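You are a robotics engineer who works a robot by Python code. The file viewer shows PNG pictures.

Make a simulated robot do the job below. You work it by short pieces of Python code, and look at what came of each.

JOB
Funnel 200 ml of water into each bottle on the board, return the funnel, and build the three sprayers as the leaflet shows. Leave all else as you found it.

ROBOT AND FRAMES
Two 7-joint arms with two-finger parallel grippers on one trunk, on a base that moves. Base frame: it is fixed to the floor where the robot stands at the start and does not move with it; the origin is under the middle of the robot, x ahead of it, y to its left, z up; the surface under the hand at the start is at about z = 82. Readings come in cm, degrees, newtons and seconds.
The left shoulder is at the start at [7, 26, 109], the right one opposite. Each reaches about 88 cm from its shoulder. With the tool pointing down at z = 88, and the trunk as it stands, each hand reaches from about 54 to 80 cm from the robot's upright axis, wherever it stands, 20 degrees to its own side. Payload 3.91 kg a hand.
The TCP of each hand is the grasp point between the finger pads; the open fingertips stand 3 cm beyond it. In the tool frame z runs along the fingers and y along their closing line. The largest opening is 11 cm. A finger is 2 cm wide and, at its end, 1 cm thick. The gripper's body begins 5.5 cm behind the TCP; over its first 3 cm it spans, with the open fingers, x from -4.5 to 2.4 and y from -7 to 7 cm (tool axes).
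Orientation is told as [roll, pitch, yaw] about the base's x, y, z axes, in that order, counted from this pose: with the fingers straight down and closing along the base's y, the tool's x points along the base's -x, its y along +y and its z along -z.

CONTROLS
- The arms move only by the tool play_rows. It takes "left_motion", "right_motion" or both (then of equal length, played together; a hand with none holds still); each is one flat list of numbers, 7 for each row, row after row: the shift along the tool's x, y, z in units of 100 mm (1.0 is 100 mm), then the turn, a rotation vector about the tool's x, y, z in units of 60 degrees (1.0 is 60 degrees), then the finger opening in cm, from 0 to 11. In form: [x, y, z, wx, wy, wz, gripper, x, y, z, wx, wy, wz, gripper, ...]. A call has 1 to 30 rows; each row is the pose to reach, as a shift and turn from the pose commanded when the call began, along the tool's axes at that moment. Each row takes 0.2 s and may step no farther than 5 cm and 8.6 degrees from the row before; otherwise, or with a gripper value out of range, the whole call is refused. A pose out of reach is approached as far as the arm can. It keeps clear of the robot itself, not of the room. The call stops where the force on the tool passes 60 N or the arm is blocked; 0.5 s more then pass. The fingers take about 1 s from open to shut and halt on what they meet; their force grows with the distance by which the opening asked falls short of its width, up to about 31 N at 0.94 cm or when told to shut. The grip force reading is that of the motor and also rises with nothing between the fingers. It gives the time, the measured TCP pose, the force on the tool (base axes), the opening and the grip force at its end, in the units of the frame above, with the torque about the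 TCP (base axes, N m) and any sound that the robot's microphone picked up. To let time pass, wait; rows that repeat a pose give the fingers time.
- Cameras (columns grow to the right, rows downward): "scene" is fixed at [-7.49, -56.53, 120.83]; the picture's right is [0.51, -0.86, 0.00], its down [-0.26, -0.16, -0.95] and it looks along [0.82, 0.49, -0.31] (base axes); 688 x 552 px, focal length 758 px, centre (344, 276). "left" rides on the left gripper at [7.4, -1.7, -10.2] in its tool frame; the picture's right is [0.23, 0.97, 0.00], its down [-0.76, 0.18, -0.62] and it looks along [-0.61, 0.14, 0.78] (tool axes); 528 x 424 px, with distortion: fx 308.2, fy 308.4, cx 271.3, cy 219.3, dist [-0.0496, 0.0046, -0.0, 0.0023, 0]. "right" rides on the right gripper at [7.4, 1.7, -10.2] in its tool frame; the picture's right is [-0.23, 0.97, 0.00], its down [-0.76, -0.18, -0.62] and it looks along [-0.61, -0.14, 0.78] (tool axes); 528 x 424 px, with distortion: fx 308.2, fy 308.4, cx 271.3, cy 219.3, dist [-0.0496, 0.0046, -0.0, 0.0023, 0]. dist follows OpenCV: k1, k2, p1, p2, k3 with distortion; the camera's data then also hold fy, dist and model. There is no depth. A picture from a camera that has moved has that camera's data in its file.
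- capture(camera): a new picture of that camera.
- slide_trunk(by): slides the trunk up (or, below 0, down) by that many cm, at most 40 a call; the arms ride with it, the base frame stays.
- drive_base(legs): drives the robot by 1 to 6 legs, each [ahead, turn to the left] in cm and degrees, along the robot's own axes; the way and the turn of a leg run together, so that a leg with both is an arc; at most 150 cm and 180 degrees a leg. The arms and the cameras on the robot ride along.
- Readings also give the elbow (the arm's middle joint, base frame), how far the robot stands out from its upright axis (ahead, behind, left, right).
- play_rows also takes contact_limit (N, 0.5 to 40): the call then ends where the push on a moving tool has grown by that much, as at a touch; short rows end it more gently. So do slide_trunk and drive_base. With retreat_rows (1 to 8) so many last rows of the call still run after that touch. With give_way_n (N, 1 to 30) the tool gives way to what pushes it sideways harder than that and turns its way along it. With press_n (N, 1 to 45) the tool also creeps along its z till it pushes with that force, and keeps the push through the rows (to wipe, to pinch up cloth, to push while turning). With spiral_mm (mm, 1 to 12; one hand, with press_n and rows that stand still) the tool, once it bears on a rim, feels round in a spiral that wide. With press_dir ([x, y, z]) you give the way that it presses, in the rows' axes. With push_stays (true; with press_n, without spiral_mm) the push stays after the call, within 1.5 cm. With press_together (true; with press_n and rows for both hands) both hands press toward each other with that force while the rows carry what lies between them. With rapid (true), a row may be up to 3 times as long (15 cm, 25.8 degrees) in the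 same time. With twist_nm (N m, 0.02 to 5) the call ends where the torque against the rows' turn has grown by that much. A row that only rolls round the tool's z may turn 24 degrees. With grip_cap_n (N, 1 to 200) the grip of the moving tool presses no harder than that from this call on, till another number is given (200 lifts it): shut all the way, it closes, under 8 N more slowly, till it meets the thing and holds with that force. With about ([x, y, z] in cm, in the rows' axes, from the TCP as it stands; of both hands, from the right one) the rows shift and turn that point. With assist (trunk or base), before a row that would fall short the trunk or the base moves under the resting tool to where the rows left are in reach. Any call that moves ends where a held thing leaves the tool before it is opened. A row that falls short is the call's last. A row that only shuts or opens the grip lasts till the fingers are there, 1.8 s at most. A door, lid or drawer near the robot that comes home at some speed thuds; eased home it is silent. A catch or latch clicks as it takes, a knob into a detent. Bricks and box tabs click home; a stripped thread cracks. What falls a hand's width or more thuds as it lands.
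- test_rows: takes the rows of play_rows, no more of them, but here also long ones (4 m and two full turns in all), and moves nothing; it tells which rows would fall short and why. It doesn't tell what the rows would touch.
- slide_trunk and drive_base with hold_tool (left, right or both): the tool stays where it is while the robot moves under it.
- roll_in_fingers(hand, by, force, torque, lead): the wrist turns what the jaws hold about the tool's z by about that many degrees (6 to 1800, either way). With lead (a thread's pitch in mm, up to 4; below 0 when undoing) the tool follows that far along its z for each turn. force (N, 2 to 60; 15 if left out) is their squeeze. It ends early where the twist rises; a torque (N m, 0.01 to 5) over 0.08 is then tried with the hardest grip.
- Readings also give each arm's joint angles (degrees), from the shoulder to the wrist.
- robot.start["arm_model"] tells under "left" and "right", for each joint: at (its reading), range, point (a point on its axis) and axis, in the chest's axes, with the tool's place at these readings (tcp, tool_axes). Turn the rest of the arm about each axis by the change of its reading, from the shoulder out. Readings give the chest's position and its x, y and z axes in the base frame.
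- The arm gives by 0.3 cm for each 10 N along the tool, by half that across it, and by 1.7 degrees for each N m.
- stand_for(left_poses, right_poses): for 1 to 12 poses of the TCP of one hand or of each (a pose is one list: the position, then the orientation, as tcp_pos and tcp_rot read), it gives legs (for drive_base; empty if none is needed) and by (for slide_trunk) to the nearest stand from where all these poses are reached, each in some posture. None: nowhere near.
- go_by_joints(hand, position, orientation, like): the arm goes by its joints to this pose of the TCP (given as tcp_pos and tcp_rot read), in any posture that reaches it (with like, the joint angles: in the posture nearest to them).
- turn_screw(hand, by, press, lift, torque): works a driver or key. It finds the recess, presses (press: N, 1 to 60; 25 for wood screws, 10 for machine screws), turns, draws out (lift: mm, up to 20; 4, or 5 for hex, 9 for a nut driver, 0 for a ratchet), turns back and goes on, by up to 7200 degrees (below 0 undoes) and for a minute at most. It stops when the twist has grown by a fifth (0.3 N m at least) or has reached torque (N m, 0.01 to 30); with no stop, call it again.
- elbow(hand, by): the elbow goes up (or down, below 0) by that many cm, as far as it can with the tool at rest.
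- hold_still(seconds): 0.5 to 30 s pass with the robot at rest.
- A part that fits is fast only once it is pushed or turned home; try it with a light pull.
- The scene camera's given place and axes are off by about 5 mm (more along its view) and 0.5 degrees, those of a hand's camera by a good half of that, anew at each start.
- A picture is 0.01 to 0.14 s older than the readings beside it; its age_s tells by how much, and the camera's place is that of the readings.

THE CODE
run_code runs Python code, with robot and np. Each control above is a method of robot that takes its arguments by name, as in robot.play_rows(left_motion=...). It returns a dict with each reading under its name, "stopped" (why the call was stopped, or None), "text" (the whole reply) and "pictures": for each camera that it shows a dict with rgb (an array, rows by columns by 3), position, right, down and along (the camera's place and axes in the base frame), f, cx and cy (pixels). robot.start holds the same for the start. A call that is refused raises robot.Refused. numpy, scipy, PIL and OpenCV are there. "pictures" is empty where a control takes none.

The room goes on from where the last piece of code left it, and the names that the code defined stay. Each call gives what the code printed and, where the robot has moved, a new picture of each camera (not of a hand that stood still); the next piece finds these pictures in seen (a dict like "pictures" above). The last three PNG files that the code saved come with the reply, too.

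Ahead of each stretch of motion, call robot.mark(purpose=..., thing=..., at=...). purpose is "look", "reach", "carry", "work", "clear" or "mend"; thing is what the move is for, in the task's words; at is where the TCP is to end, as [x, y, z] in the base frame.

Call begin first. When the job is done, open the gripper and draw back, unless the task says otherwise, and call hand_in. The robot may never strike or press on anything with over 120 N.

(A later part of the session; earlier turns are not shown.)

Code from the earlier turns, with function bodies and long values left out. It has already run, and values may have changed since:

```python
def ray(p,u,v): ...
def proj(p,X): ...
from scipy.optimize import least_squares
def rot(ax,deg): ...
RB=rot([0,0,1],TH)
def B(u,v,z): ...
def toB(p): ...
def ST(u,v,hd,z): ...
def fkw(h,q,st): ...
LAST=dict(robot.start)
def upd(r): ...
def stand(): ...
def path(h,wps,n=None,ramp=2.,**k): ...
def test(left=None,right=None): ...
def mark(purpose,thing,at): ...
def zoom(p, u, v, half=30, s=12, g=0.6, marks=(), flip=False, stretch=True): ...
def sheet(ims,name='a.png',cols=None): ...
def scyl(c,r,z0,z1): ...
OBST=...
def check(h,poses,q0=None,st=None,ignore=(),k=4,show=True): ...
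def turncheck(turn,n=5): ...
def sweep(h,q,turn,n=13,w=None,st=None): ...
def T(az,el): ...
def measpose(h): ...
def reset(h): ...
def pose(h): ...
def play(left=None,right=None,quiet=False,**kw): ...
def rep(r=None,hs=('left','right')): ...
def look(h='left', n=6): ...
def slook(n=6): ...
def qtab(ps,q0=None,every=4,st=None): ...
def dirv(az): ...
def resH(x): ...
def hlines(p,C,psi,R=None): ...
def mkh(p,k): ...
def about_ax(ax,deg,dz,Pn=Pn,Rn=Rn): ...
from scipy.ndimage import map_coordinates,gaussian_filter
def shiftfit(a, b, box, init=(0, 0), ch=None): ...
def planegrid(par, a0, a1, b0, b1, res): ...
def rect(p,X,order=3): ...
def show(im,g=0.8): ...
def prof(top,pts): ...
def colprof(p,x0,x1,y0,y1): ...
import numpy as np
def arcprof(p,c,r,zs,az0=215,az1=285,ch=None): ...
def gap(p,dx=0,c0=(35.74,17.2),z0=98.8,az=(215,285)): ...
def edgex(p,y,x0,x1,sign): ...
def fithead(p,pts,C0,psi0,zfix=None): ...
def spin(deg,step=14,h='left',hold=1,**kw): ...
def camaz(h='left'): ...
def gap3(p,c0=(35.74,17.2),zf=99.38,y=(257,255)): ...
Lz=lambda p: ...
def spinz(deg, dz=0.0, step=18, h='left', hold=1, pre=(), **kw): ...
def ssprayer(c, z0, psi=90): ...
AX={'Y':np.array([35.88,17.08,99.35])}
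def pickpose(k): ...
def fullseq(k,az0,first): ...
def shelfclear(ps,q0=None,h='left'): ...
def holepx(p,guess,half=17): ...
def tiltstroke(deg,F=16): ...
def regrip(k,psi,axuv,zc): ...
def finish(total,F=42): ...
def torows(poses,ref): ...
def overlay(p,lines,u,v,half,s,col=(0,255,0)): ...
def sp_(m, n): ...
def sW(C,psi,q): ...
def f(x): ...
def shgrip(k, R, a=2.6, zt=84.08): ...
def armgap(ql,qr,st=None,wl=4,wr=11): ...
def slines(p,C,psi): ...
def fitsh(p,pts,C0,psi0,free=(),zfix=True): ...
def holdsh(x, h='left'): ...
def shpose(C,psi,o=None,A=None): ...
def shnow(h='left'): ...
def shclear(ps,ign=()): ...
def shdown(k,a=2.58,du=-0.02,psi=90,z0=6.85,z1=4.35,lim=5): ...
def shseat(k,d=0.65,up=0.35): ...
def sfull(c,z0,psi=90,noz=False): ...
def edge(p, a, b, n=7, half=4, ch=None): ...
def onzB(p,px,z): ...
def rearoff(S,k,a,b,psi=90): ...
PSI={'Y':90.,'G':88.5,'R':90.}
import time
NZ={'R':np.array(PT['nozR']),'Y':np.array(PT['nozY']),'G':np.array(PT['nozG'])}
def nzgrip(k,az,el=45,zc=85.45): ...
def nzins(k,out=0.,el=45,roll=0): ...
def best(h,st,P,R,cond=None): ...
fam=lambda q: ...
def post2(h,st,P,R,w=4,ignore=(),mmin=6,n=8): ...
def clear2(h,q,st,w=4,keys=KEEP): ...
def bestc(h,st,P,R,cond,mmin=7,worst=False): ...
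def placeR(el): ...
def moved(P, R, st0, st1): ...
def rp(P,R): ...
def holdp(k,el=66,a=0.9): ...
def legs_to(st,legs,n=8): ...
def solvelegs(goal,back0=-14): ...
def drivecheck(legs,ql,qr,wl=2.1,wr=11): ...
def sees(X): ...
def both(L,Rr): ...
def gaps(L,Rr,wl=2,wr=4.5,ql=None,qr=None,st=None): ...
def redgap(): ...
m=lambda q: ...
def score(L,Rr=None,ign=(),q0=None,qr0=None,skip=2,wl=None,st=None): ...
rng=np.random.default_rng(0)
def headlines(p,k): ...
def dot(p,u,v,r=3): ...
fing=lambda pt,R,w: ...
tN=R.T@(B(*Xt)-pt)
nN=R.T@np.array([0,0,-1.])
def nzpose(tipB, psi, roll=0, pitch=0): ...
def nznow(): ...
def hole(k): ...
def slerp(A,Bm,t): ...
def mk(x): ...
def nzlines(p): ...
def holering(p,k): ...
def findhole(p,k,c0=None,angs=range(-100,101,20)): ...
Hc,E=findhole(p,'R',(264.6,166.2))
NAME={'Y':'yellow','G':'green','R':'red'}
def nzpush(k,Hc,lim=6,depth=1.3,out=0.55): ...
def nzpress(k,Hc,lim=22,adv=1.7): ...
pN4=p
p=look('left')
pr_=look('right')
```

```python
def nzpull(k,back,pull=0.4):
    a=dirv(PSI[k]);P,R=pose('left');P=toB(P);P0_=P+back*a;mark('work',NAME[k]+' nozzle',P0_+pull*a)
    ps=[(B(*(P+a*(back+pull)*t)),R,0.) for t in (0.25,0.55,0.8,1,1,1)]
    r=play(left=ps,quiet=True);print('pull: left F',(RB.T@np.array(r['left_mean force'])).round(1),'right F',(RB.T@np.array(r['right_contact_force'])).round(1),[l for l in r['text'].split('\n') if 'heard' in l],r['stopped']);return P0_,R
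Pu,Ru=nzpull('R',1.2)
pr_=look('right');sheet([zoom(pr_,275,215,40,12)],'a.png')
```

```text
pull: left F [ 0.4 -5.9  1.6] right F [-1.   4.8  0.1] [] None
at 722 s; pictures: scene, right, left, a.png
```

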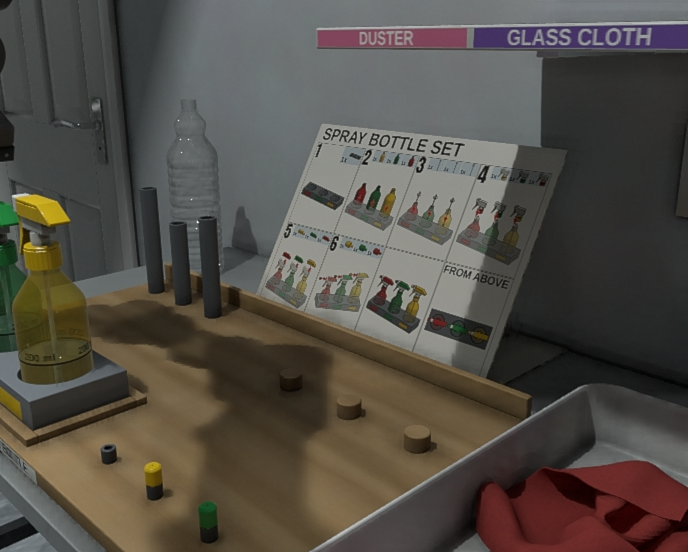

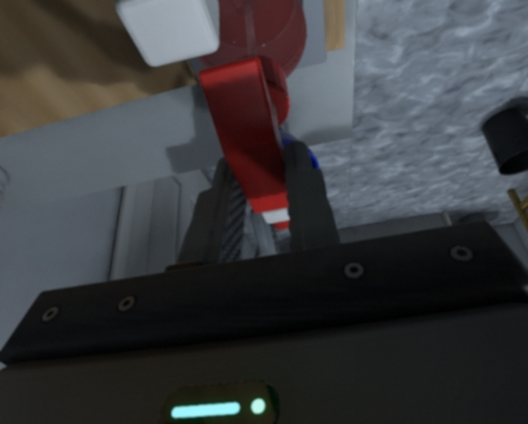

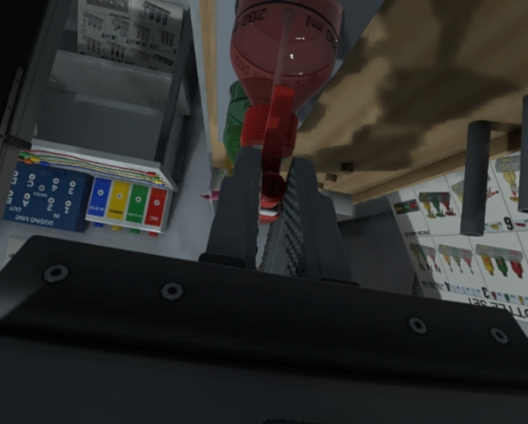

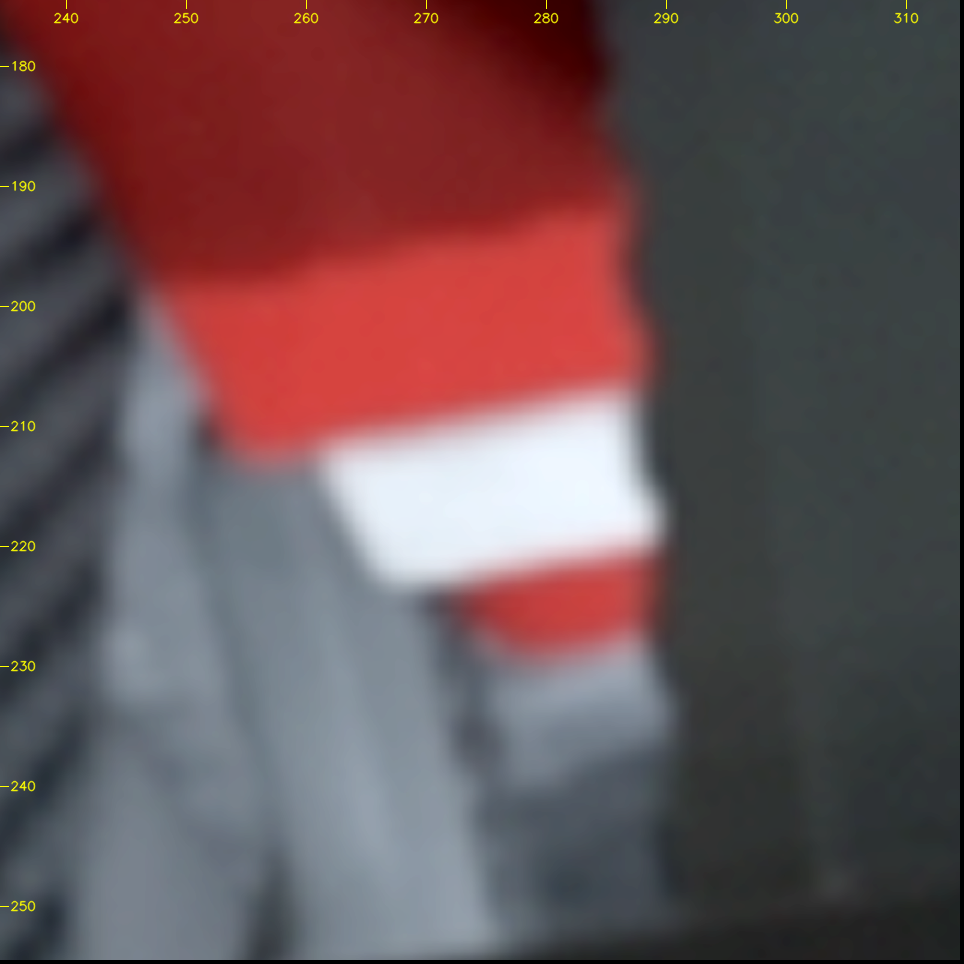

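```python
def nzrelease(k,back):
    a=dirv(PSI[k]);P,R=pose('left');P=toB(P)-back*a;mark('clear',NAME[k]+' nozzle',P)
    Pr,Rr=pose('right')
    r=play(left=[(B(*P),R,0.),(B(*P),R,0.),(B(*P),R,3.2)],quiet=True);print('right F',(RB.T@np.array(r['right_contact_force'])).round(1))
    r=play(right=[(Pr,Rr,4.0)],quiet=True);reset('left');reset('right');rep(r,('left','right'))
nzrelease('R',0.48)
OBST['headR']=sfull(AX['R'][:2],95.4,noz=True)
for k in 'YG': OBST['noz'+k]=scyl(NZ[k][:2],0.7,83.9,86.85)
OBST['holdR']=scyl(NZ['R'][:2],0.65,83.9,85.3)
p=look('left');pN5=p
sheet([zoom(p,268,185,40,12)],'a.png')
u0,v0=toB([*stand()[:2],0])[:2]
for hd in (25.5,19,13):
    st=ST(u0,v0,hd,139.3);print(hd,end=' ')
    for n,h,(P,R) in [('pickY','left',nzgrip('Y',-35)),('pickG40','left',nzgrip('G',-40)),('pickG55','left',nzgrip('G',-55)),('insG','left',nzins('G')),('insY','left',nzins('Y')),('holdG','right',holdp('G')),('holdY','right',holdp('Y'))]:
        m,q=best(h,st,P,R,fam);print(n,round(m),toB(fkw(h,q,st)[2][3]).round(),end=', ')
    print()
```

```text
right F [-1.1  0.6  0.1]
t 724.6 stopped: None
  left P [ 35.72  47.12 102.36] z [ 0.01 -0.71 -0.71] F [-0.7 -0.9 -0.5] T [-0.02  0.    0.02] w 3.18 0.0 q [  81.   16. -120.   33.  -64.   66.   -2.]
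  right P [ 35.86  39.81 103.23] z [-0.01  0.41 -0.91] F [-0.7 -0.3 -0.4] T [-0.02  0.    0.02] w 4.04 0.1 q [  83.  -13. -107.   58.  -50.   -1.   98.]
  stand [ -9.1    1.17 139.32] hd 25.5
25.5 pickY 17 [  5.  29. 107.], pickG40 6 [  7.  22. 108.], pickG55 6 [  9.  23. 109.], insG 37 [ 13.  54. 134.], insY 42 [ 14.  52. 134.], holdG 29 [ 43.  -4. 135.], holdY 30 [ 46. -15. 137.], 
19 pickY 22 [ 10.  31. 107.], pickG40 11 [ 10.  23. 108.], pickG55 12 [ 12.  25. 109.], insG 38 [ 13.  57. 134.], insY 43 [ 16.  54. 134.], holdG 22 [ 40.  -5. 132.], holdY 36 [ 43. -15. 140.], 
13 pickY 26 [ 12.  32. 107.], pickG40 16 [ 12.  25. 107.], pickG55 17 [ 14.  26. 109.], insG 40 [ 14.  59. 134.], insY 44 [ 17.  56. 134.], holdG 14 [ 36.  -6. 131.], holdY 31 [ 41. -16. 137.],
at 727 s; pictures: scene, right, left, a.png
```

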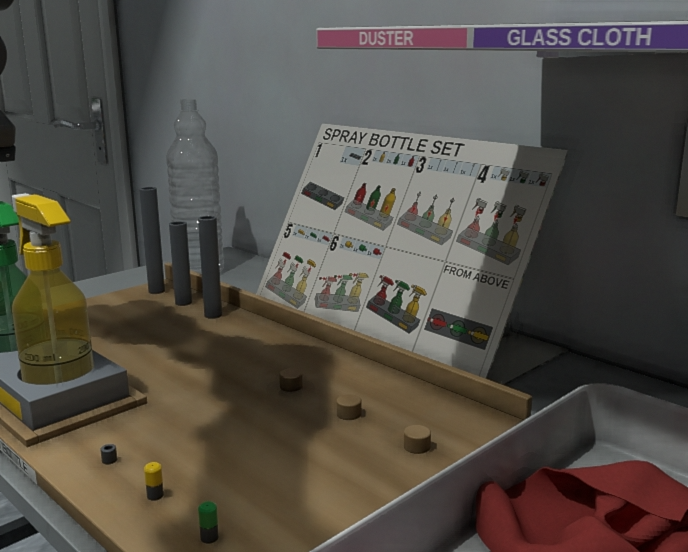

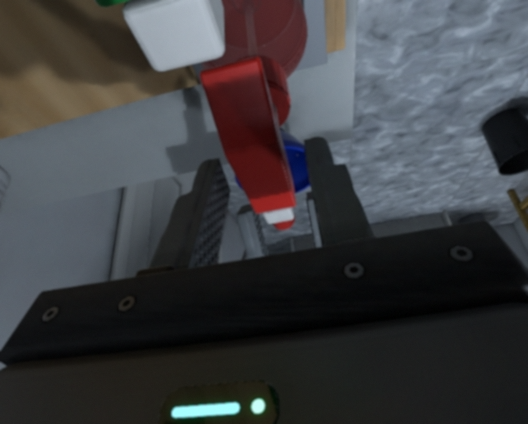

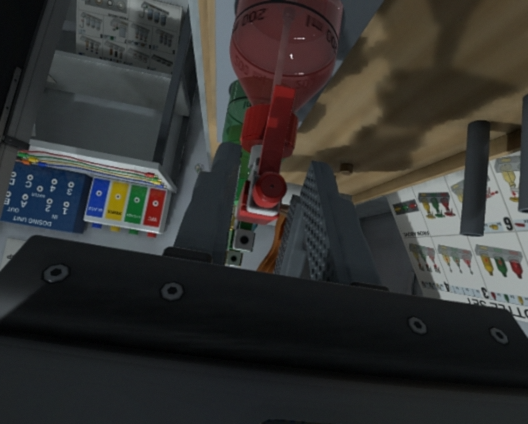

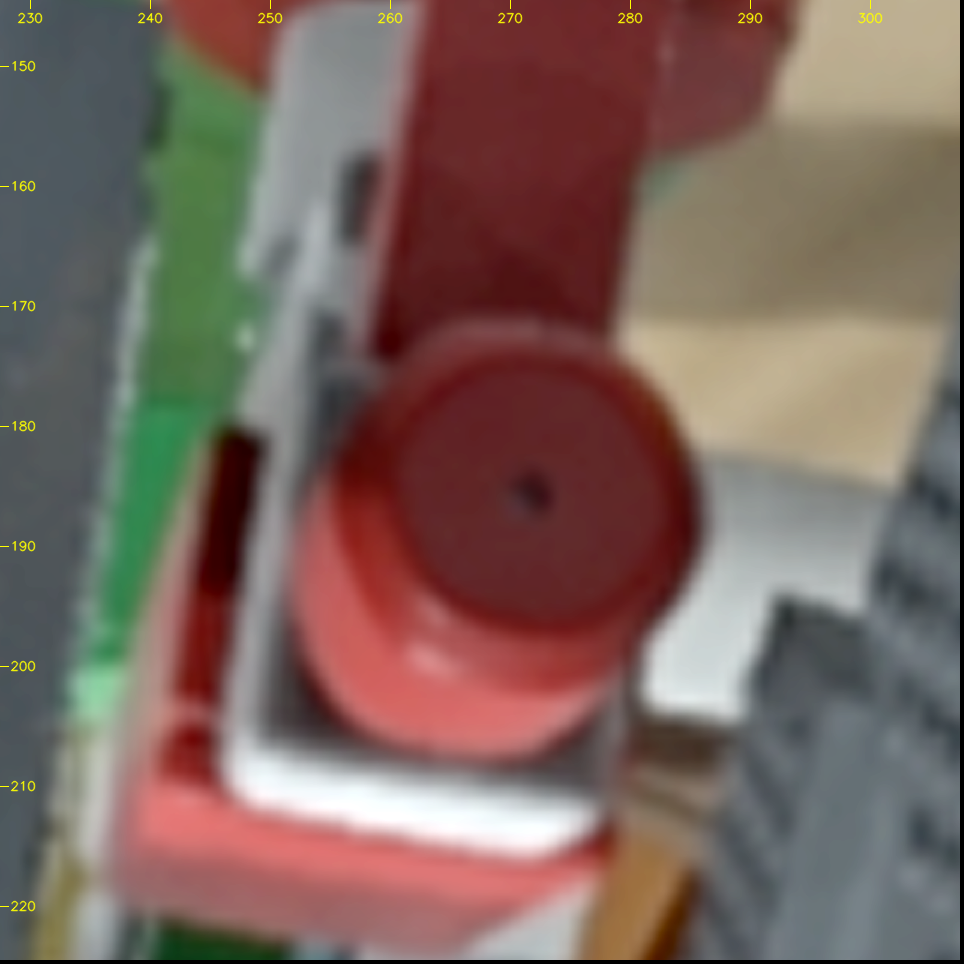

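```python
Pc=toB(pose('left')[0]);Rc_=pose('left')[1];zc_=RB.T@Rc_[:,2];Pr=toB(pose('right')[0]);Rr_=pose('right')[1];zr_=RB.T@Rr_[:,2]
TURN=-10.5;st0=stand();st1=(st0[0],st0[1],st0[2]+TURN,st0[3])
azG=-48;PN,RN=nzgrip('G',azG);zN=RB.T@RN[:,2];RNpre=rot([0,0,1],-TURN)@RN
psR1=path('right',[(Pr+[0,-0.6,4.5],Rr_,4.0),([35.5,36.5,110.5],T(96,66),4.0)],v=2.5)
psL1=path('left',[(Pc+[-0.3,3.3,1.8],Rc_,3.2),([25,51,104],slerp(Rc_,RNpre,0.15),3.2),([17,41,100.5],slerp(Rc_,RNpre,0.45),3.2)],w=7,v=3.2)
ql1=check('left',psL1[1:],k=4);qr1=check('right',psR1[1:],k=4);gaps(psL1,psR1)
sweep('left',ql1,TURN,w=3.2);sweep('right',qr1,TURN,w=4)
sL=moved(toB(psL1[-1][0]),psL1[-1][1],st0,st1);sR=moved(toB(psR1[-1][0]),psR1[-1][1],st0,st1);print(sL[0],sR[0])
PH,RH=holdp('G');zH=RB.T@RH[:,2]
psR2=path('right',[(PH-3.2*zH,RH,4.0)],start=(B(*sR[0]),sR[1]),v=1.5)
def mk2(x,start):
    return path('left',[(x[0:3],rot([0,0,1],x[4])@slerp(start[1],RN,x[3]),3.2),(x[5:8],slerp(start[1],RN,x[8]),3.2),(PN-3.5*zN,RN,3.2)],start=start,w=7,v=3.2)
start=(B(*sL[0]),sL[1])
for x in ([21,16,98,0.45,0, 25,-2,95,0.85],[20,16,98,0.4,10, 24,-3,95,0.8],[22,14,98,0.5,0, 27,-3,95,0.9]):
    TRK={};print(score(mk2(np.array(x,float),start),psR2,('nozG',),q0=ql1,qr0=qr1,skip=0,st=st1))
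ps=mk2(np.array([21,16,98,0.45,0, 25,-2,95,0.85]),start);check('left',ps,q0=ql1,st=st1);qtab(ps,ql1,3,st1);check('right',psR2,q0=qr1,st=st1)
```

```text
check left 12 rows margin 20 jump 14 end q [  80.   55. -112.  116.  -42.    1.  -29.] elbow [ -6.  64. 134.] | finger/headR 1.3@0, finger/botR 7.5@0, body/headR 9.6@0, w7/headR 11.9@0
 check right 5 rows margin 11 jump 5 end q [  90.   -5. -101.   74.  -56.   -1.   99.] elbow [ 39.   3. 139.] | finger/headR 0.9@0, finger/botR 5.2@0, finger/headG 5.4@4, cam/headG 5.8@0
 arm gap (np.float64(3.1), 'finger', 'finger', 0)
  sweep left cam/headR 6.3@1.0, body/headG 8.3@1.0, finger/headG 8.7@1.0
  sweep right finger/headG 3.3@0.5, finger/headR 5.4@0.0, finger/headY 7.4@1.0
[ 23.82  35.58 100.5 ] [ 41.19  27.78 110.5 ]
(np.float64(-0.78), (13, 7, np.float64(2.9), np.float64(-0.3), 18))
(np.float64(-0.9400000000000001), (12, 9, np.float64(3.1), np.float64(-0.5), 18))
(np.float64(-0.78), (13, 7, np.float64(2.9), np.float64(-0.3), 18))
 check left 18 rows margin 13 jump 7 end q [  56.   -9. -117.   84.  -10.  -43.  -94.] elbow [ 22.  27. 118.] | finger/nozG 2.4@17, finger/nozY 2.9@15, finger/board 4.2@17, finger/table 5.8@17
    0 [ 24.  35. 100.] [  80.   55. -112.  117.  -41.   -1.  -29.]
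    3 [22. 26. 99.] [  75.   46. -112.  126.  -36.  -21.  -34.]
    6 [21. 17. 98.] [  68.   33. -112.  129.  -34.  -41.  -42.]
    9 [23.  8. 97.] [  63.   18. -112.  123.  -31.  -52.  -55.]
    12 [25. -1. 95.] [  61.    5. -115.  111.  -21.  -55.  -73.]
    15 [30. -8. 92.] [  61.   -8. -121.   92.  -12.  -47.  -83.]
 check right 7 rows margin 18 jump 2 end q [  87.   -5. -101.   84.  -56.   -8.  104.] elbow [ 39.  -7. 137.] | finger/headG 1.3@5, finger/headY 5.4@6, finger/botG 6.4@6, body/headY 6.5@6
at 727 s; pictures: none, as the robot has not moved
```

```python
psR1=path('right',[(Pr+[0,-0.6,4.8],Rr_,4.0),([37,38,111],T(98,66),4.0)],v=2.5);qr1=check('right',psR1[1:],k=4);sweep('right',qr1,TURN,w=4)
sR=moved(toB(psR1[-1][0]),psR1[-1][1],st0,st1);print(sR[0]);psRs=[(B(*sR[0]),sR[1],4.0)]
x=np.array([21,16,98,0.45,0, 25,-2,95,0.85]);TRK={};print(score(mk2(x,start),psRs,('nozG',),q0=ql1,qr0=qr1,skip=0,st=st1))
ps=mk2(x,start);ps2=ps+path('left',[(PN,RN,2.6)],start=ps[-1][:2],v=1.5);gaps(ps2,psRs,ql=ql1,qr=qr1,st=st1);check('left',ps2,q0=ql1,st=st1,ignore=('nozG','board','table'))
L_,R_=both(psL1,psR1);t=test(left=L_,right=R_)
```

```text
check right 5 rows margin 11 jump 3 end q [  91.   -8. -101.   66.  -56.    4.   93.] elbow [ 38.   4. 139.] | finger/headR 0.9@0, finger/botR 5.2@0, cam/headG 5.8@0, body/headG 5.8@0
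  sweep right finger/headG 4.0@0.6, finger/headR 5.8@0.0, finger/headY 8.9@1.0
[ 42.94  28.98 111.  ]
(np.float64(3.2010856439454614), (13, 7, np.float64(2.9), np.float64(5.7), 18))
 arm gap (np.float64(5.7), 'elbow', 'body', 14)
 check left 23 rows margin 12 jump 7 end q [  49.  -11. -111.   74.  -10.  -39. -104.] elbow [ 20.  25. 115.] | body/nozY 2.7@22, finger/nozY 2.9@15, body/holdR 5.8@22, finger/tray 6.3@22
test(13 rows): every row is in reach
at 730 s; pictures: scene
```

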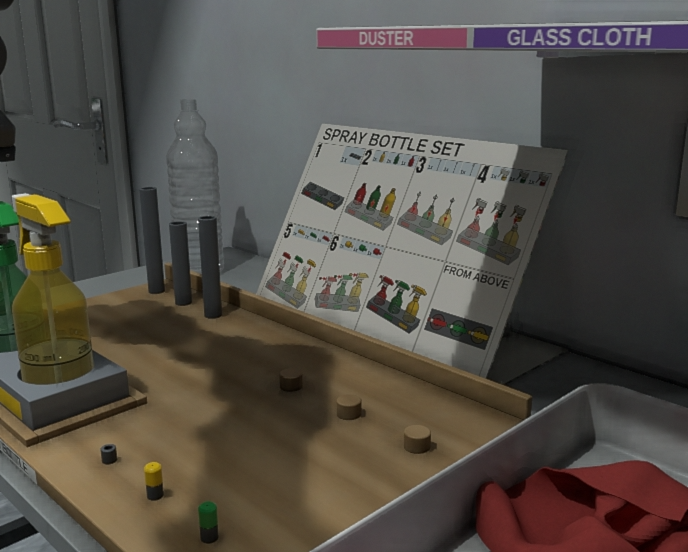

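```python
mark('clear','red sprayer',[17,41,100.5]);r=play(left=L_,right=R_)
if not r['stopped'] and turncheck(TURN,n=7)>2.5:
    mark('reach','green nozzle',PN)
    r=robot.drive_base(legs=[[0,TURN]]);upd(r);reset('left');reset('right');rep(r,('left','right'))
    ps=mk2(x,pose('left'));check('left',ps,k=4);g=gaps(ps,[(pose('right')[0],pose('right')[1],4.0)]);t=test(left=ps)
    if 'every row' in t['text'] and g>3:
        play(left=ps);p=look('left');pNG0=p;c=proj(p,B(*NZ['G']));print(c)
        sheet([zoom(p,c[0],c[1],30,15,marks=[c])],'a.png');print(toB(LAST['left_elbow']),clear2('left',np.array(LAST['left_joint angles']),stand(),3.2,['headY','headG','botY','headR']))
```

```text
meas-cmd [-0.19  0.26 -0.14]
  meas-cmd [ 0.17 -0.07  0.16]
t 732.9 stopped: None
  left P [ 16.89  41.15 100.42] z [ 0.18 -0.46 -0.87] F [-0.5  0.4  0.1] T [ 0.01  0.   -0.01] w 3.18 0.0 q [  74.   56. -102.  115.  -48.    0.  -30.]
  right P [ 37.1   37.96 111.09] z [-0.06  0.4  -0.91] F [-0.7  0.2 -0.6] T [ 0.02 -0.03  0.01] w 4.04 0.0 q [  91.   -8. -102.   66.  -55.    4.   94.]
  stand [ -9.09   1.24 139.47] hd 25.5
 turn clearance [(np.float64(6.2), ('cam', 'headR')), (np.float64(4.1), ('finger', 'headG'))]
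t 735.2 stopped: None
  left P [ 23.83  35.61 100.3 ] z [ 0.08 -0.48 -0.87] F [0.1 1.1 0.4] T [-0.02  0.05  0.01] w 3.18 0.1 q [  74.   56. -102.  115.  -48.    0.  -30.]
  right P [ 43.11  28.7  111.22] z [ 0.02  0.41 -0.91] F [ 0.3 -0.2  0.3] T [-0.01 -0.04  0.03] w 4.04 0.1 q [  91.   -7. -102.   67.  -55.    4.   94.]
  stand [ -9.16   1.44 139.47] hd 14.8
 check left 18 rows margin 14 jump 7 end q [  55.   -9. -116.   84.  -10.  -43.  -95.] elbow [ 22.  27. 117.] | finger/nozG 2.4@17, finger/nozY 2.9@15, finger/board 4.2@17, finger/table 5.8@17
 arm gap (np.float64(6.8), 'elbow', 'body', 15)
test(18 rows): every row is in reach
  meas-cmd [ 0.17  0.01 -0.1 ]
t 740.3 stopped: None
  left P [ 31.49 -10.8   90.7 ] z [ 0.47 -0.53 -0.71] F [ 0.1 -0.8 -0.4] T [0.03 0.01 0.01] w 3.18 0.0 q [  54.   -9. -115.   83.  -11.  -43.  -96.]
  stand [ -9.07   1.22 139.45] hd 14.8
[272.07 151.42]
[ 21.49  27.51 117.03] (np.float64(6.410725635513142), 'w5', 'headY')
at 742 s; pictures: scene, right, left, a.png
```

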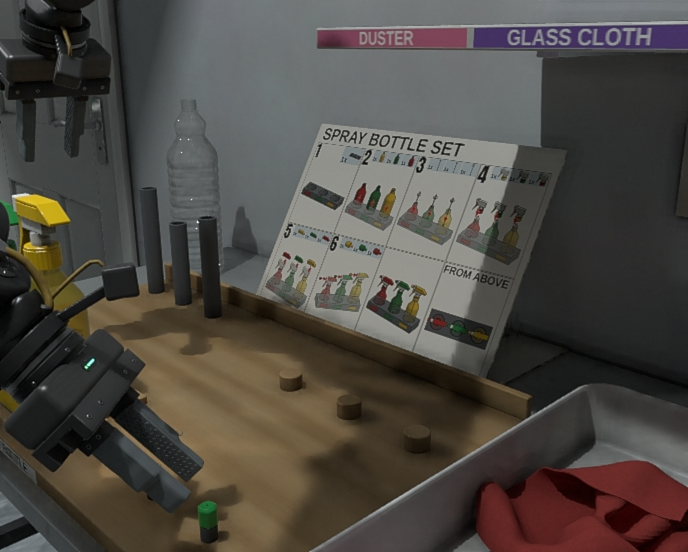

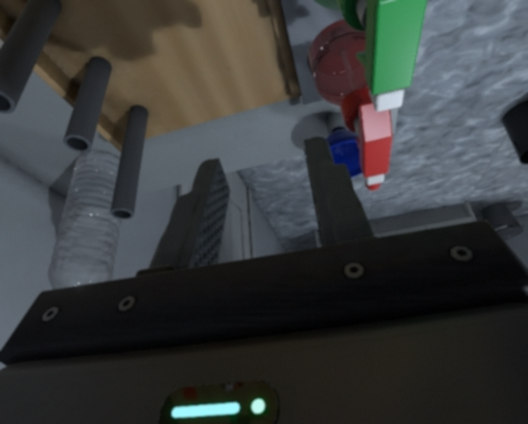

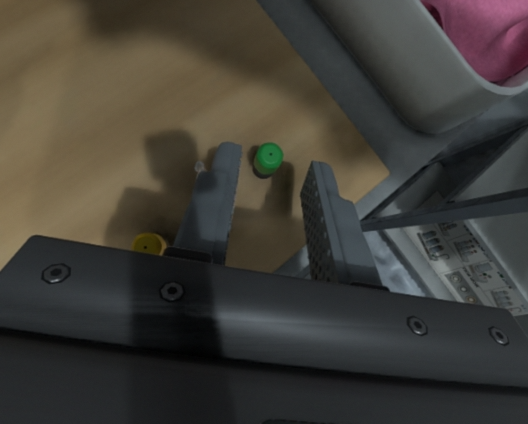

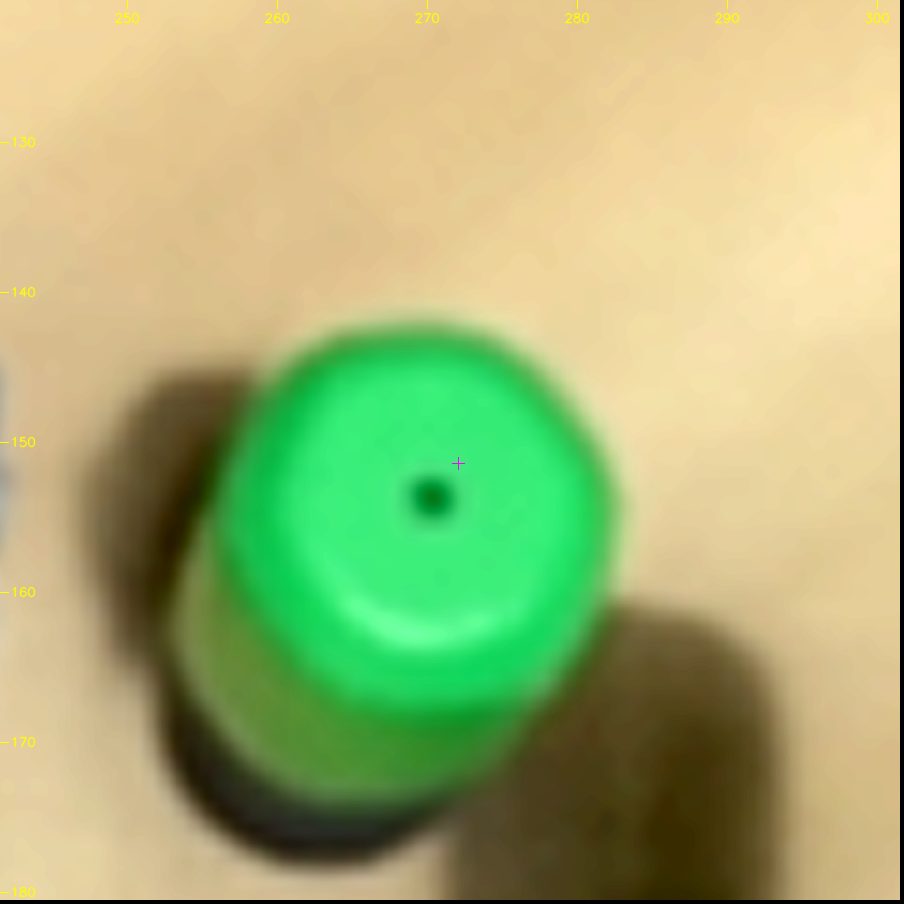

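```python
def nzpick(k,az,px):
    global tN,nN
    p=look('left');NZ[k]=onzB(p,dot(p,*px),86.83)[0];print(NZ[k])
    PN,RN=nzgrip(k,az,zc=85.47);PN=PN-0.05*(RB.T@RN[:,1])
    mark('reach',NAME[k]+' nozzle',PN)
    r=play(left=path('left',[(PN,RN,2.6)],v=1.5)+[(B(*PN),RN,0.)],contact_limit=8)
    if r['stopped'] or not 1.1<r['left_width']<1.5: return None
    p=look('left');d1=dot(p,272,185,4);pt,R=pose('left');Xt=onzB(p,d1,86.83)[0];tN=R.T@(B(*Xt)-pt);nN=R.T@np.array([0,0,-1.])
    Pc=toB(pt);mark('carry',NAME[k]+' nozzle',Pc+[0,0,3])
    r=play(left=path('left',[(Pc+[0,0,3.0],R,0.)],v=1.0),contact_limit=10);OBST.pop('noz'+k);OBST['hold'+k]=scyl(NZ[k][:2],0.65,83.9,85.3)
    p=look('left');print(d1,dot(p,*d1,4),tN);return p
p=nzpick('G',azG,(270,154))
S=slook();pt,R=pose('left');c=proj(S,B(*nznow()[0]))
sheet([zoom(S,c[0],c[1]-10,30,15,marks=nzlines(S)+[proj(S,f) for f in fing(pt,R,1.36)]),zoom(p,272,186,30,15,marks=nzlines(p))],'a.png')
```

```text
[ 33.86 -13.43  86.83]
  meas-cmd [-0.01  0.   -0.05]
t 748.2 stopped: None
  left P [ 33.04 -12.46  88.27] z [ 0.47 -0.53 -0.71] F [1.2 1.3 0.6] T [ 0.01 -0.02 -0.01] w 1.35 30.7 q [  52.  -13. -116.   74.   -9.  -38.  -98.]
  stand [ -9.07   1.24 139.45] hd 14.8
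  meas-cmd [-0.05  0.08 -0.13]
t 751.6 stopped: None
  left P [ 33.02 -12.42  91.22] z [ 0.47 -0.53 -0.71] F [-0.1  0.8 -0.3] T [-0.02  0.04 -0.01] w 1.35 31.0 q [  55.  -11. -113.   79.  -13.  -41.  -96.]
  stand [ -9.08   1.25 139.45] hd 14.8
[271.43 186.86] [271.39 186.83] [-0.18  0.05  1.86]
a.png offsets [(0, 0), (904, 0)]
at 754 s; pictures: scene, left, a.png
```

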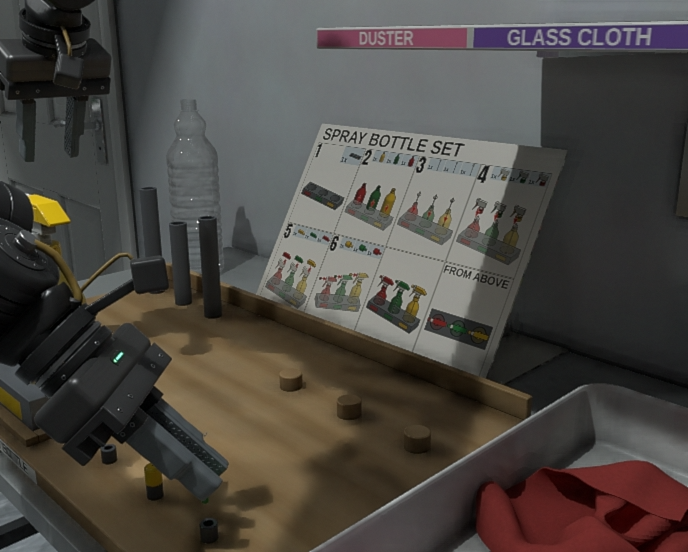

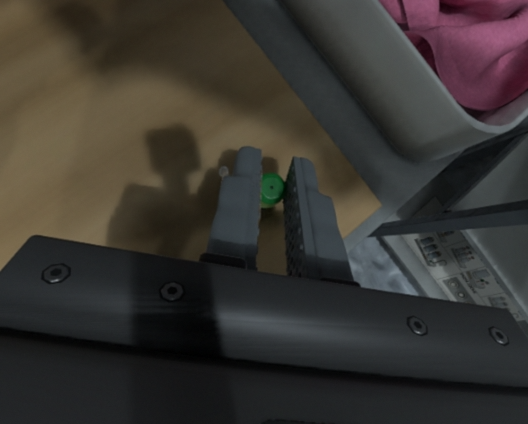

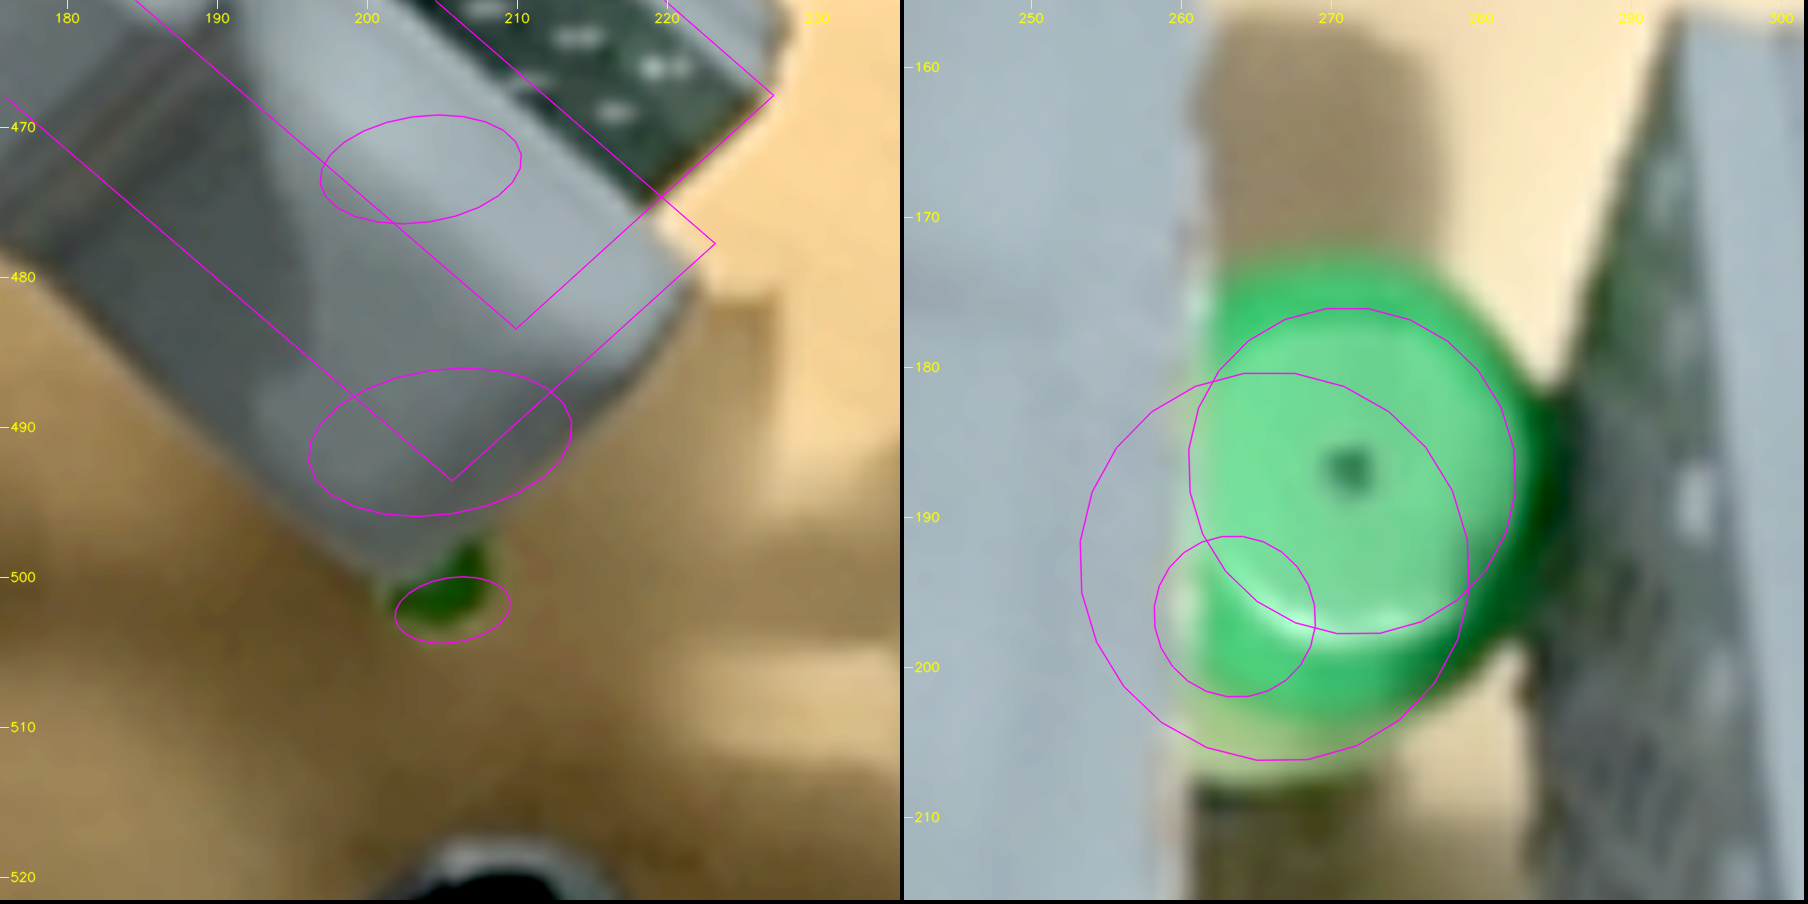

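```python
AX['G']=np.array([35.69,28.65,97.4])
def plancarry(k,x0,tmax=25,lead=0):
    global TRK
    Ph,Rh=nzpose(hole(k)+2.2*dirv(PSI[k])+[0,0,2.3],PSI[k]);Rc_=pose('left')[1];PH,RH=holdp(k);PH=PH+[0.03,0,0];zH=RB.T@RH[:,2]
    psRh=path('right',[(PH-4.5*zH+[0.5,0,0],RH,4.0),(PH,RH,3.8)],v=1.7)
    def mk(x):
        L=path('left',[(x[0:3],rot([0,0,1],x[4])@slerp(Rc_,Rh,x[3]),0.),(x[5:8],rot([0,0,1],x[9])@slerp(Rc_,Rh,x[8]),0.),(x[10:13],rot([0,0,1],x[14])@slerp(Rc_,Rh,x[13]),0.),(Ph,Rh,0.)],w=7,v=3.2)
        return L,[(pose('right')[0],pose('right')[1],4.0)]*(len(L)-len(psRh)+lead)+psRh
    def sc(x):
        global TRK
        TRK={};L,Rr=mk(x);return score(L,Rr,(),skip=0)
    sg=np.array([1.5,3,2,0.1,10, 2,4,3,0.12,10, 2,3,1.5,0.08,10]);bst=(sc(x0),x0);print(bst[0]);t0=time.time()
    while time.time()-t0<tmax and bst[0][0]<2.3:
        x=bst[1]+sg*rng.normal(size=len(x0))*(rng.random(len(x0))<0.4)*0.6;s=sc(x)
        if s[0]>bst[0][0]+0.02: bst=(s,x)
    print(bst[0],bst[1].round(2));L,Rr=both(*mk(bst[1]));check('left',L,k=4);check('right',Rr,k=4);gaps(L,Rr,wl=1.36);qtab(L,every=4);return L,Rr,Ph,PH,RH
L_,R_,Ph,PH,RH=plancarry('G',np.array([24,-2,96,0.1,0, 20,24,101,0.5,10, 26,39,108.5,0.9,0.]));t=test(left=L_,right=R_)
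```

```text
(np.float64(1.5322330422218595), (10, 10, np.float64(1.8), np.float64(5.9), 27))
(np.float64(1.619758246624255), (8, 12, np.float64(1.8), np.float64(5.8), 24)) [ 26.26  -1.39  95.79   0.18   4.02  20.74  23.92 104.56   0.58   8.56  26.    39.   106.62   0.86   2.85]
 check left 24 rows margin 8 jump 12 end q [ 73.  44. -84.  77. -69.  33.  18.] elbow [ 12.  59. 131.] | finger/headR 1.8@23, finger/holdG 3.4@0, finger/headG 3.5@21, finger/nozY 3.8@2
 check right 24 rows margin 15 jump 4 end q [  85.   -8. -104.   79.  -53.   -7.  101.] elbow [ 38.  -5. 135.] | finger/headG 0.7@21, finger/botG 3.4@23, cam/headY 3.9@23, body/headY 4.4@23
 arm gap (np.float64(5.8), 'body', 'body', 18)
    0 [ 33. -12.  91.] [  54.  -10. -112.   82.  -14.  -43.  -95.]
    4 [27. -2. 95.] [ 50.   5. -97. 107. -37. -57. -64.]
    8 [24.  9. 99.] [ 55.  19. -89. 124. -60. -50. -19.]
    12 [ 22.  20. 103.] [ 60.  40. -85. 135. -61. -31.   4.]
    16 [ 23.  31. 106.] [ 63.  56. -79. 124. -58.  -2.  10.]
    20 [ 30.  39. 107.] [ 68.  54. -78.  97. -66.  24.  16.]
test(24 rows): every row is in reach
at 757 s; pictures: scene
```

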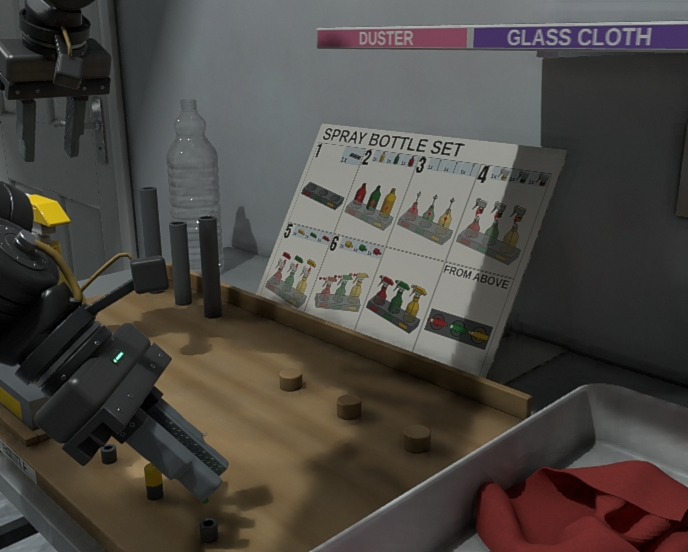

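```python
mark('carry','green nozzle',Ph);r=play(left=L_,right=R_)
pr_=look('right');c2=proj(pr_,B(*(AX['G']+[0,0,6])))
sheet([zoom(pr_,c2[0],c2[1],90,5,marks=headlines(pr_,'G'))],'a.png')
```

```text
meas-cmd [-0.12 -0.1   0.32]
  meas-cmd [-0.07 -0.1  -0.02]
t 763.0 stopped: None
  left P [ 35.88  38.74 106.8 ] z [-0.02 -0.71 -0.71] F [-0.5 -0.  -0.1] T [-0.01 -0.01 -0.04] w 1.35 31.2 q [ 73.  44. -82.  78. -70.  32.  18.]
  right P [ 35.67  28.28 105.28] z [ 0.01  0.41 -0.91] F [0.1 0.2 0.2] T [0.02 0.01 0.  ] w 3.81 0.1 q [  84.   -7. -102.   78.  -54.   -8.  100.]
  stand [ -9.18   1.28 139.32] hd 14.8
at 765 s; pictures: scene, right, left, a.png
```

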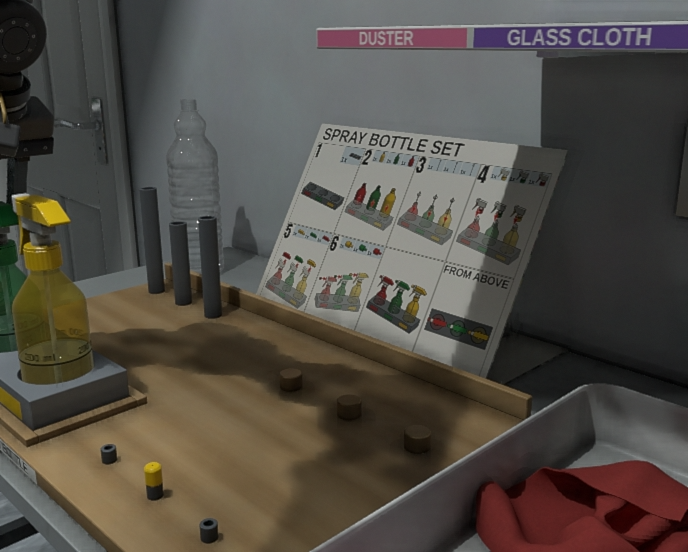

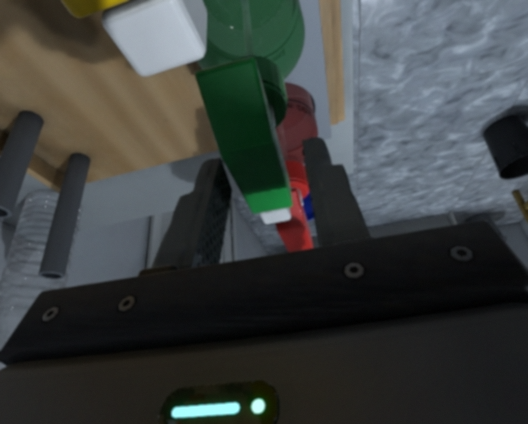

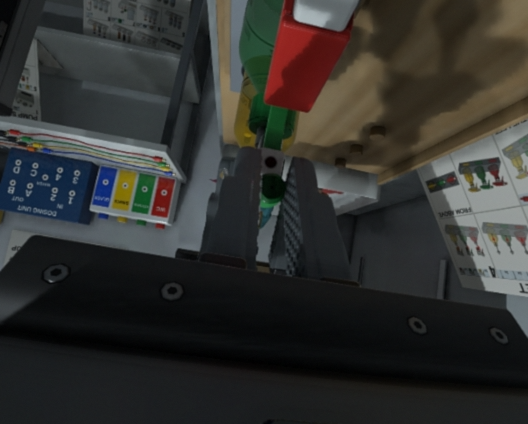

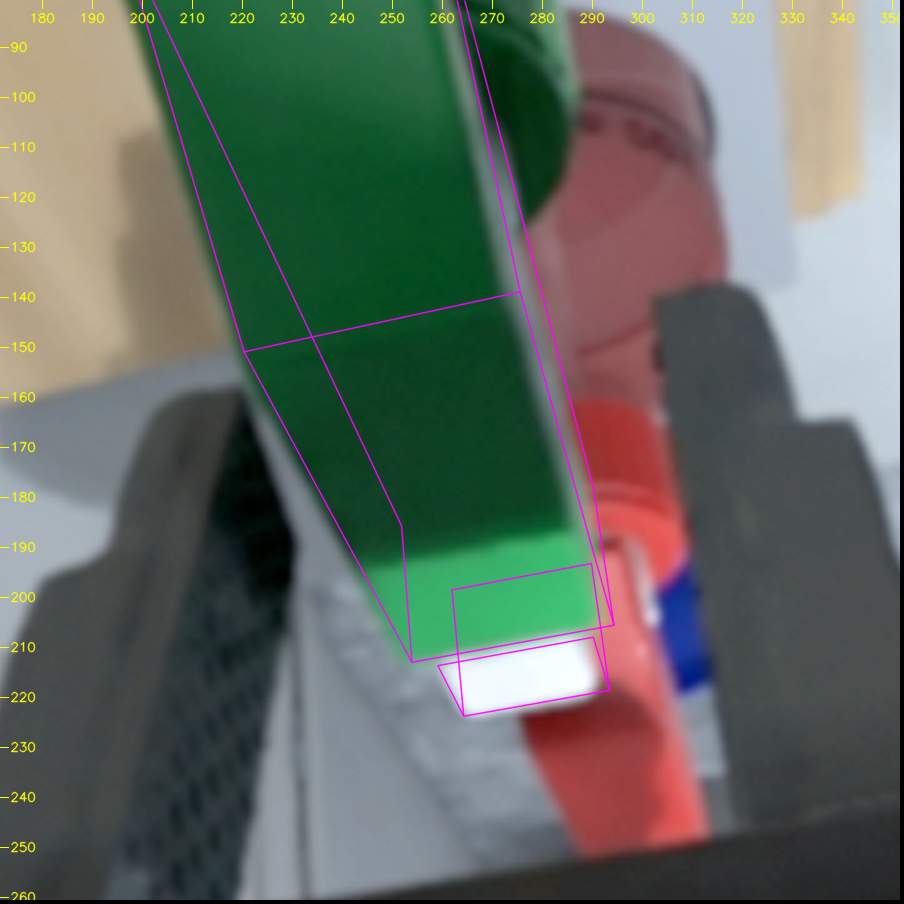

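```python
mark('work','green sprayer',PH);Pr,Rr_=pose('right')
r=play(right=[(Pr+RB@np.array([0.04,0,0]),Rr_,0.)])
reset('left');p=look('left');pNG3=p
Hc,E=findhole(p,'G',(270.5,162),angs=range(-150,151,20));print(nznow())
sheet([zoom(p,270,175,32,15,marks=[e for e in E]+nzlines(p))],'a.png')
```

```text
meas-cmd [ 0.01  0.01 -0.  ]
t 765.9 stopped: None
  right P [ 35.72  28.28 105.28] z [ 0.01  0.41 -0.91] F [ 0.4 -0.3  0. ] T [-0.02  0.03  0.01] w 2.11 31.3 q [  84.   -7. -102.   78.  -54.   -8.  100.]
  stand [ -9.15   1.27 139.32] hd 14.8
hole [ 35.86  32.57 103.17] r 0.35 res 0.008 px [268.7 161.6]
(array([ 35.74,  34.66, 105.78]), array([-0.03, -1.  , -0.  ]))
at 768 s; pictures: scene, right, a.png
```

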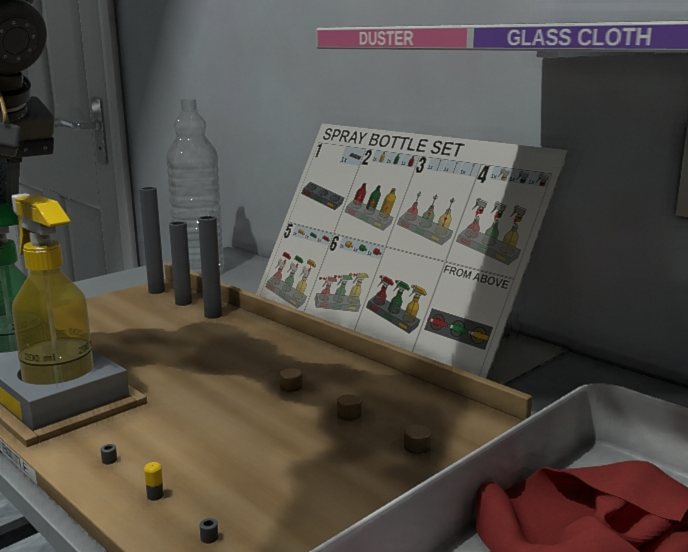

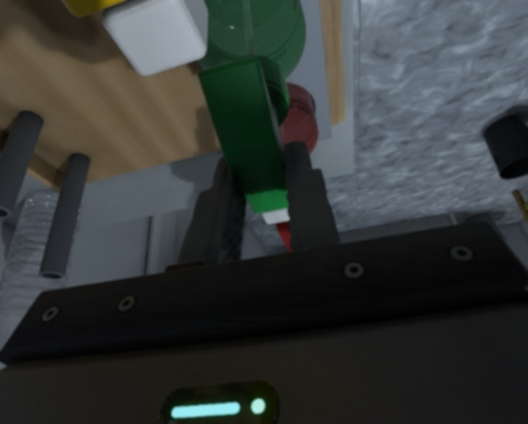

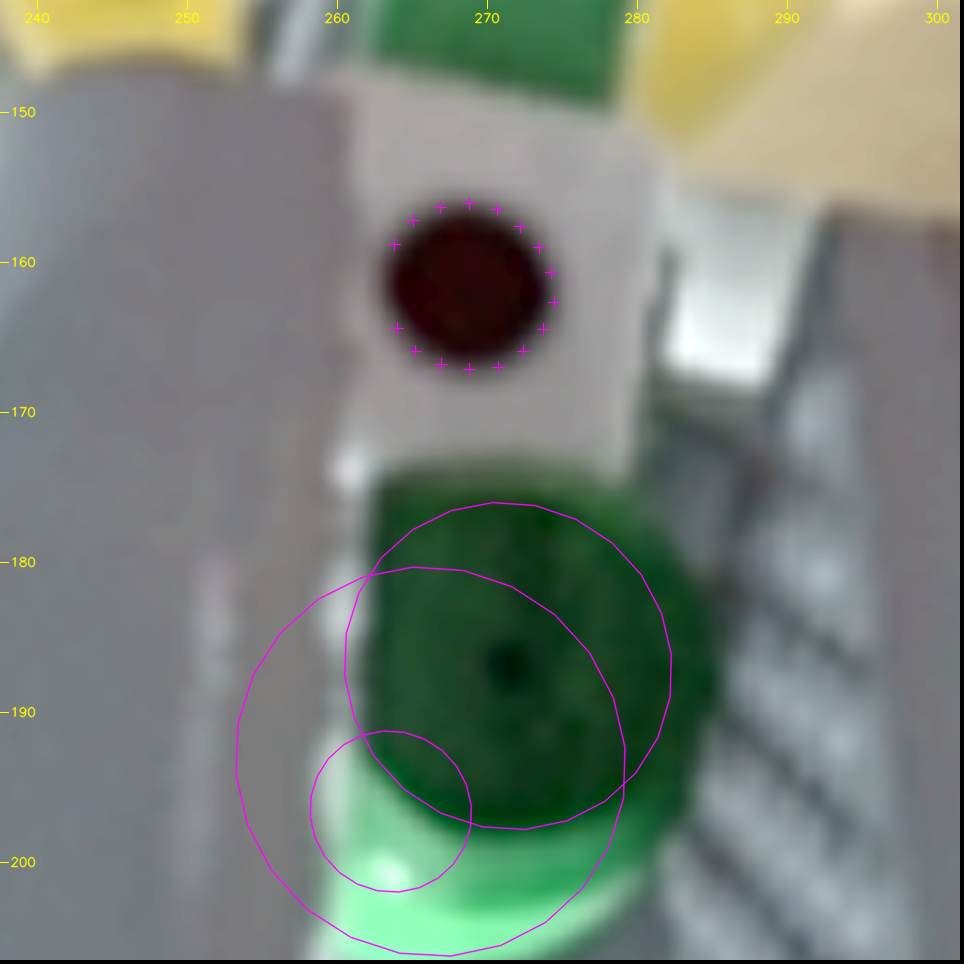

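```python
def nzline(k,Hc,out=0.5,dz=0.):
    a=dirv(PSI[k]);P1,R1=nzpose(Hc+out*a+[0,0,dz],PSI[k]);P0_,_=nzpose(Hc+(out+0.3)*a+[0,0,0.5+dz],PSI[k])
    mark('carry',NAME[k]+' nozzle',P1)
    r=play(left=path('left',[(P0_,R1,0.),(P1,R1,0.)],v=0.8,ramp=1.5,blend=0.4),contact_limit=4);reset('left');print('tip-hole',(nznow()[0]-Hc).round(2));return r
def blocktop(p,k,Hc):
    # height of the block's front top edge (face below, bright top above), relative to the hole
    b=dirv(PSI[k]+90);m=lambda y,z:proj(p,B(*(Hc+y*b+[0,0,z])))
    e=edge(p,m(0.15,0.75),m(-0.35,0.75),n=5,half=3);n=RB@dirv(PSI[k]);X=[]
    for u,v in e:
        o,d=ray(p,u,v);X.append(toB(o+d*((B(*Hc)-o)@n)/(d@n)))
    return (np.array(X)-Hc)[:,2].round(2)
r=nzline('G',Hc,dz=0.1)
p=look('left');AXm=Hc-3.92*dirv(PSI['G'])-[0,0,5.78]
sheet([zoom(p,268,185,40,12,marks=nzlines(p)[1:2]+hlines(p,AXm,PSI['G'])[:1]),zoom(pN4,268,185,40,12,marks=hlines(pN4,np.array([35.9,44.11,101.08])-[0,3.92,5.78],90)[:1])],'a.png')
```

```text
meas-cmd [0.07 0.05 0.02]
t 770.1 stopped: None
  left P [ 35.99  37.11 104.46] z [-0.02 -0.71 -0.71] F [-0.5 -0.3  0.3] T [0.01 0.   0.  ] w 1.34 31.3 q [ 70.  42. -82.  77. -67.  30.  19.]
  stand [ -9.15   1.28 139.32] hd 14.8
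tip-hole [0.12 0.54 0.13]
a.png offsets [(0, 0), (964, 0)]
at 772 s; pictures: scene, left, a.png
```

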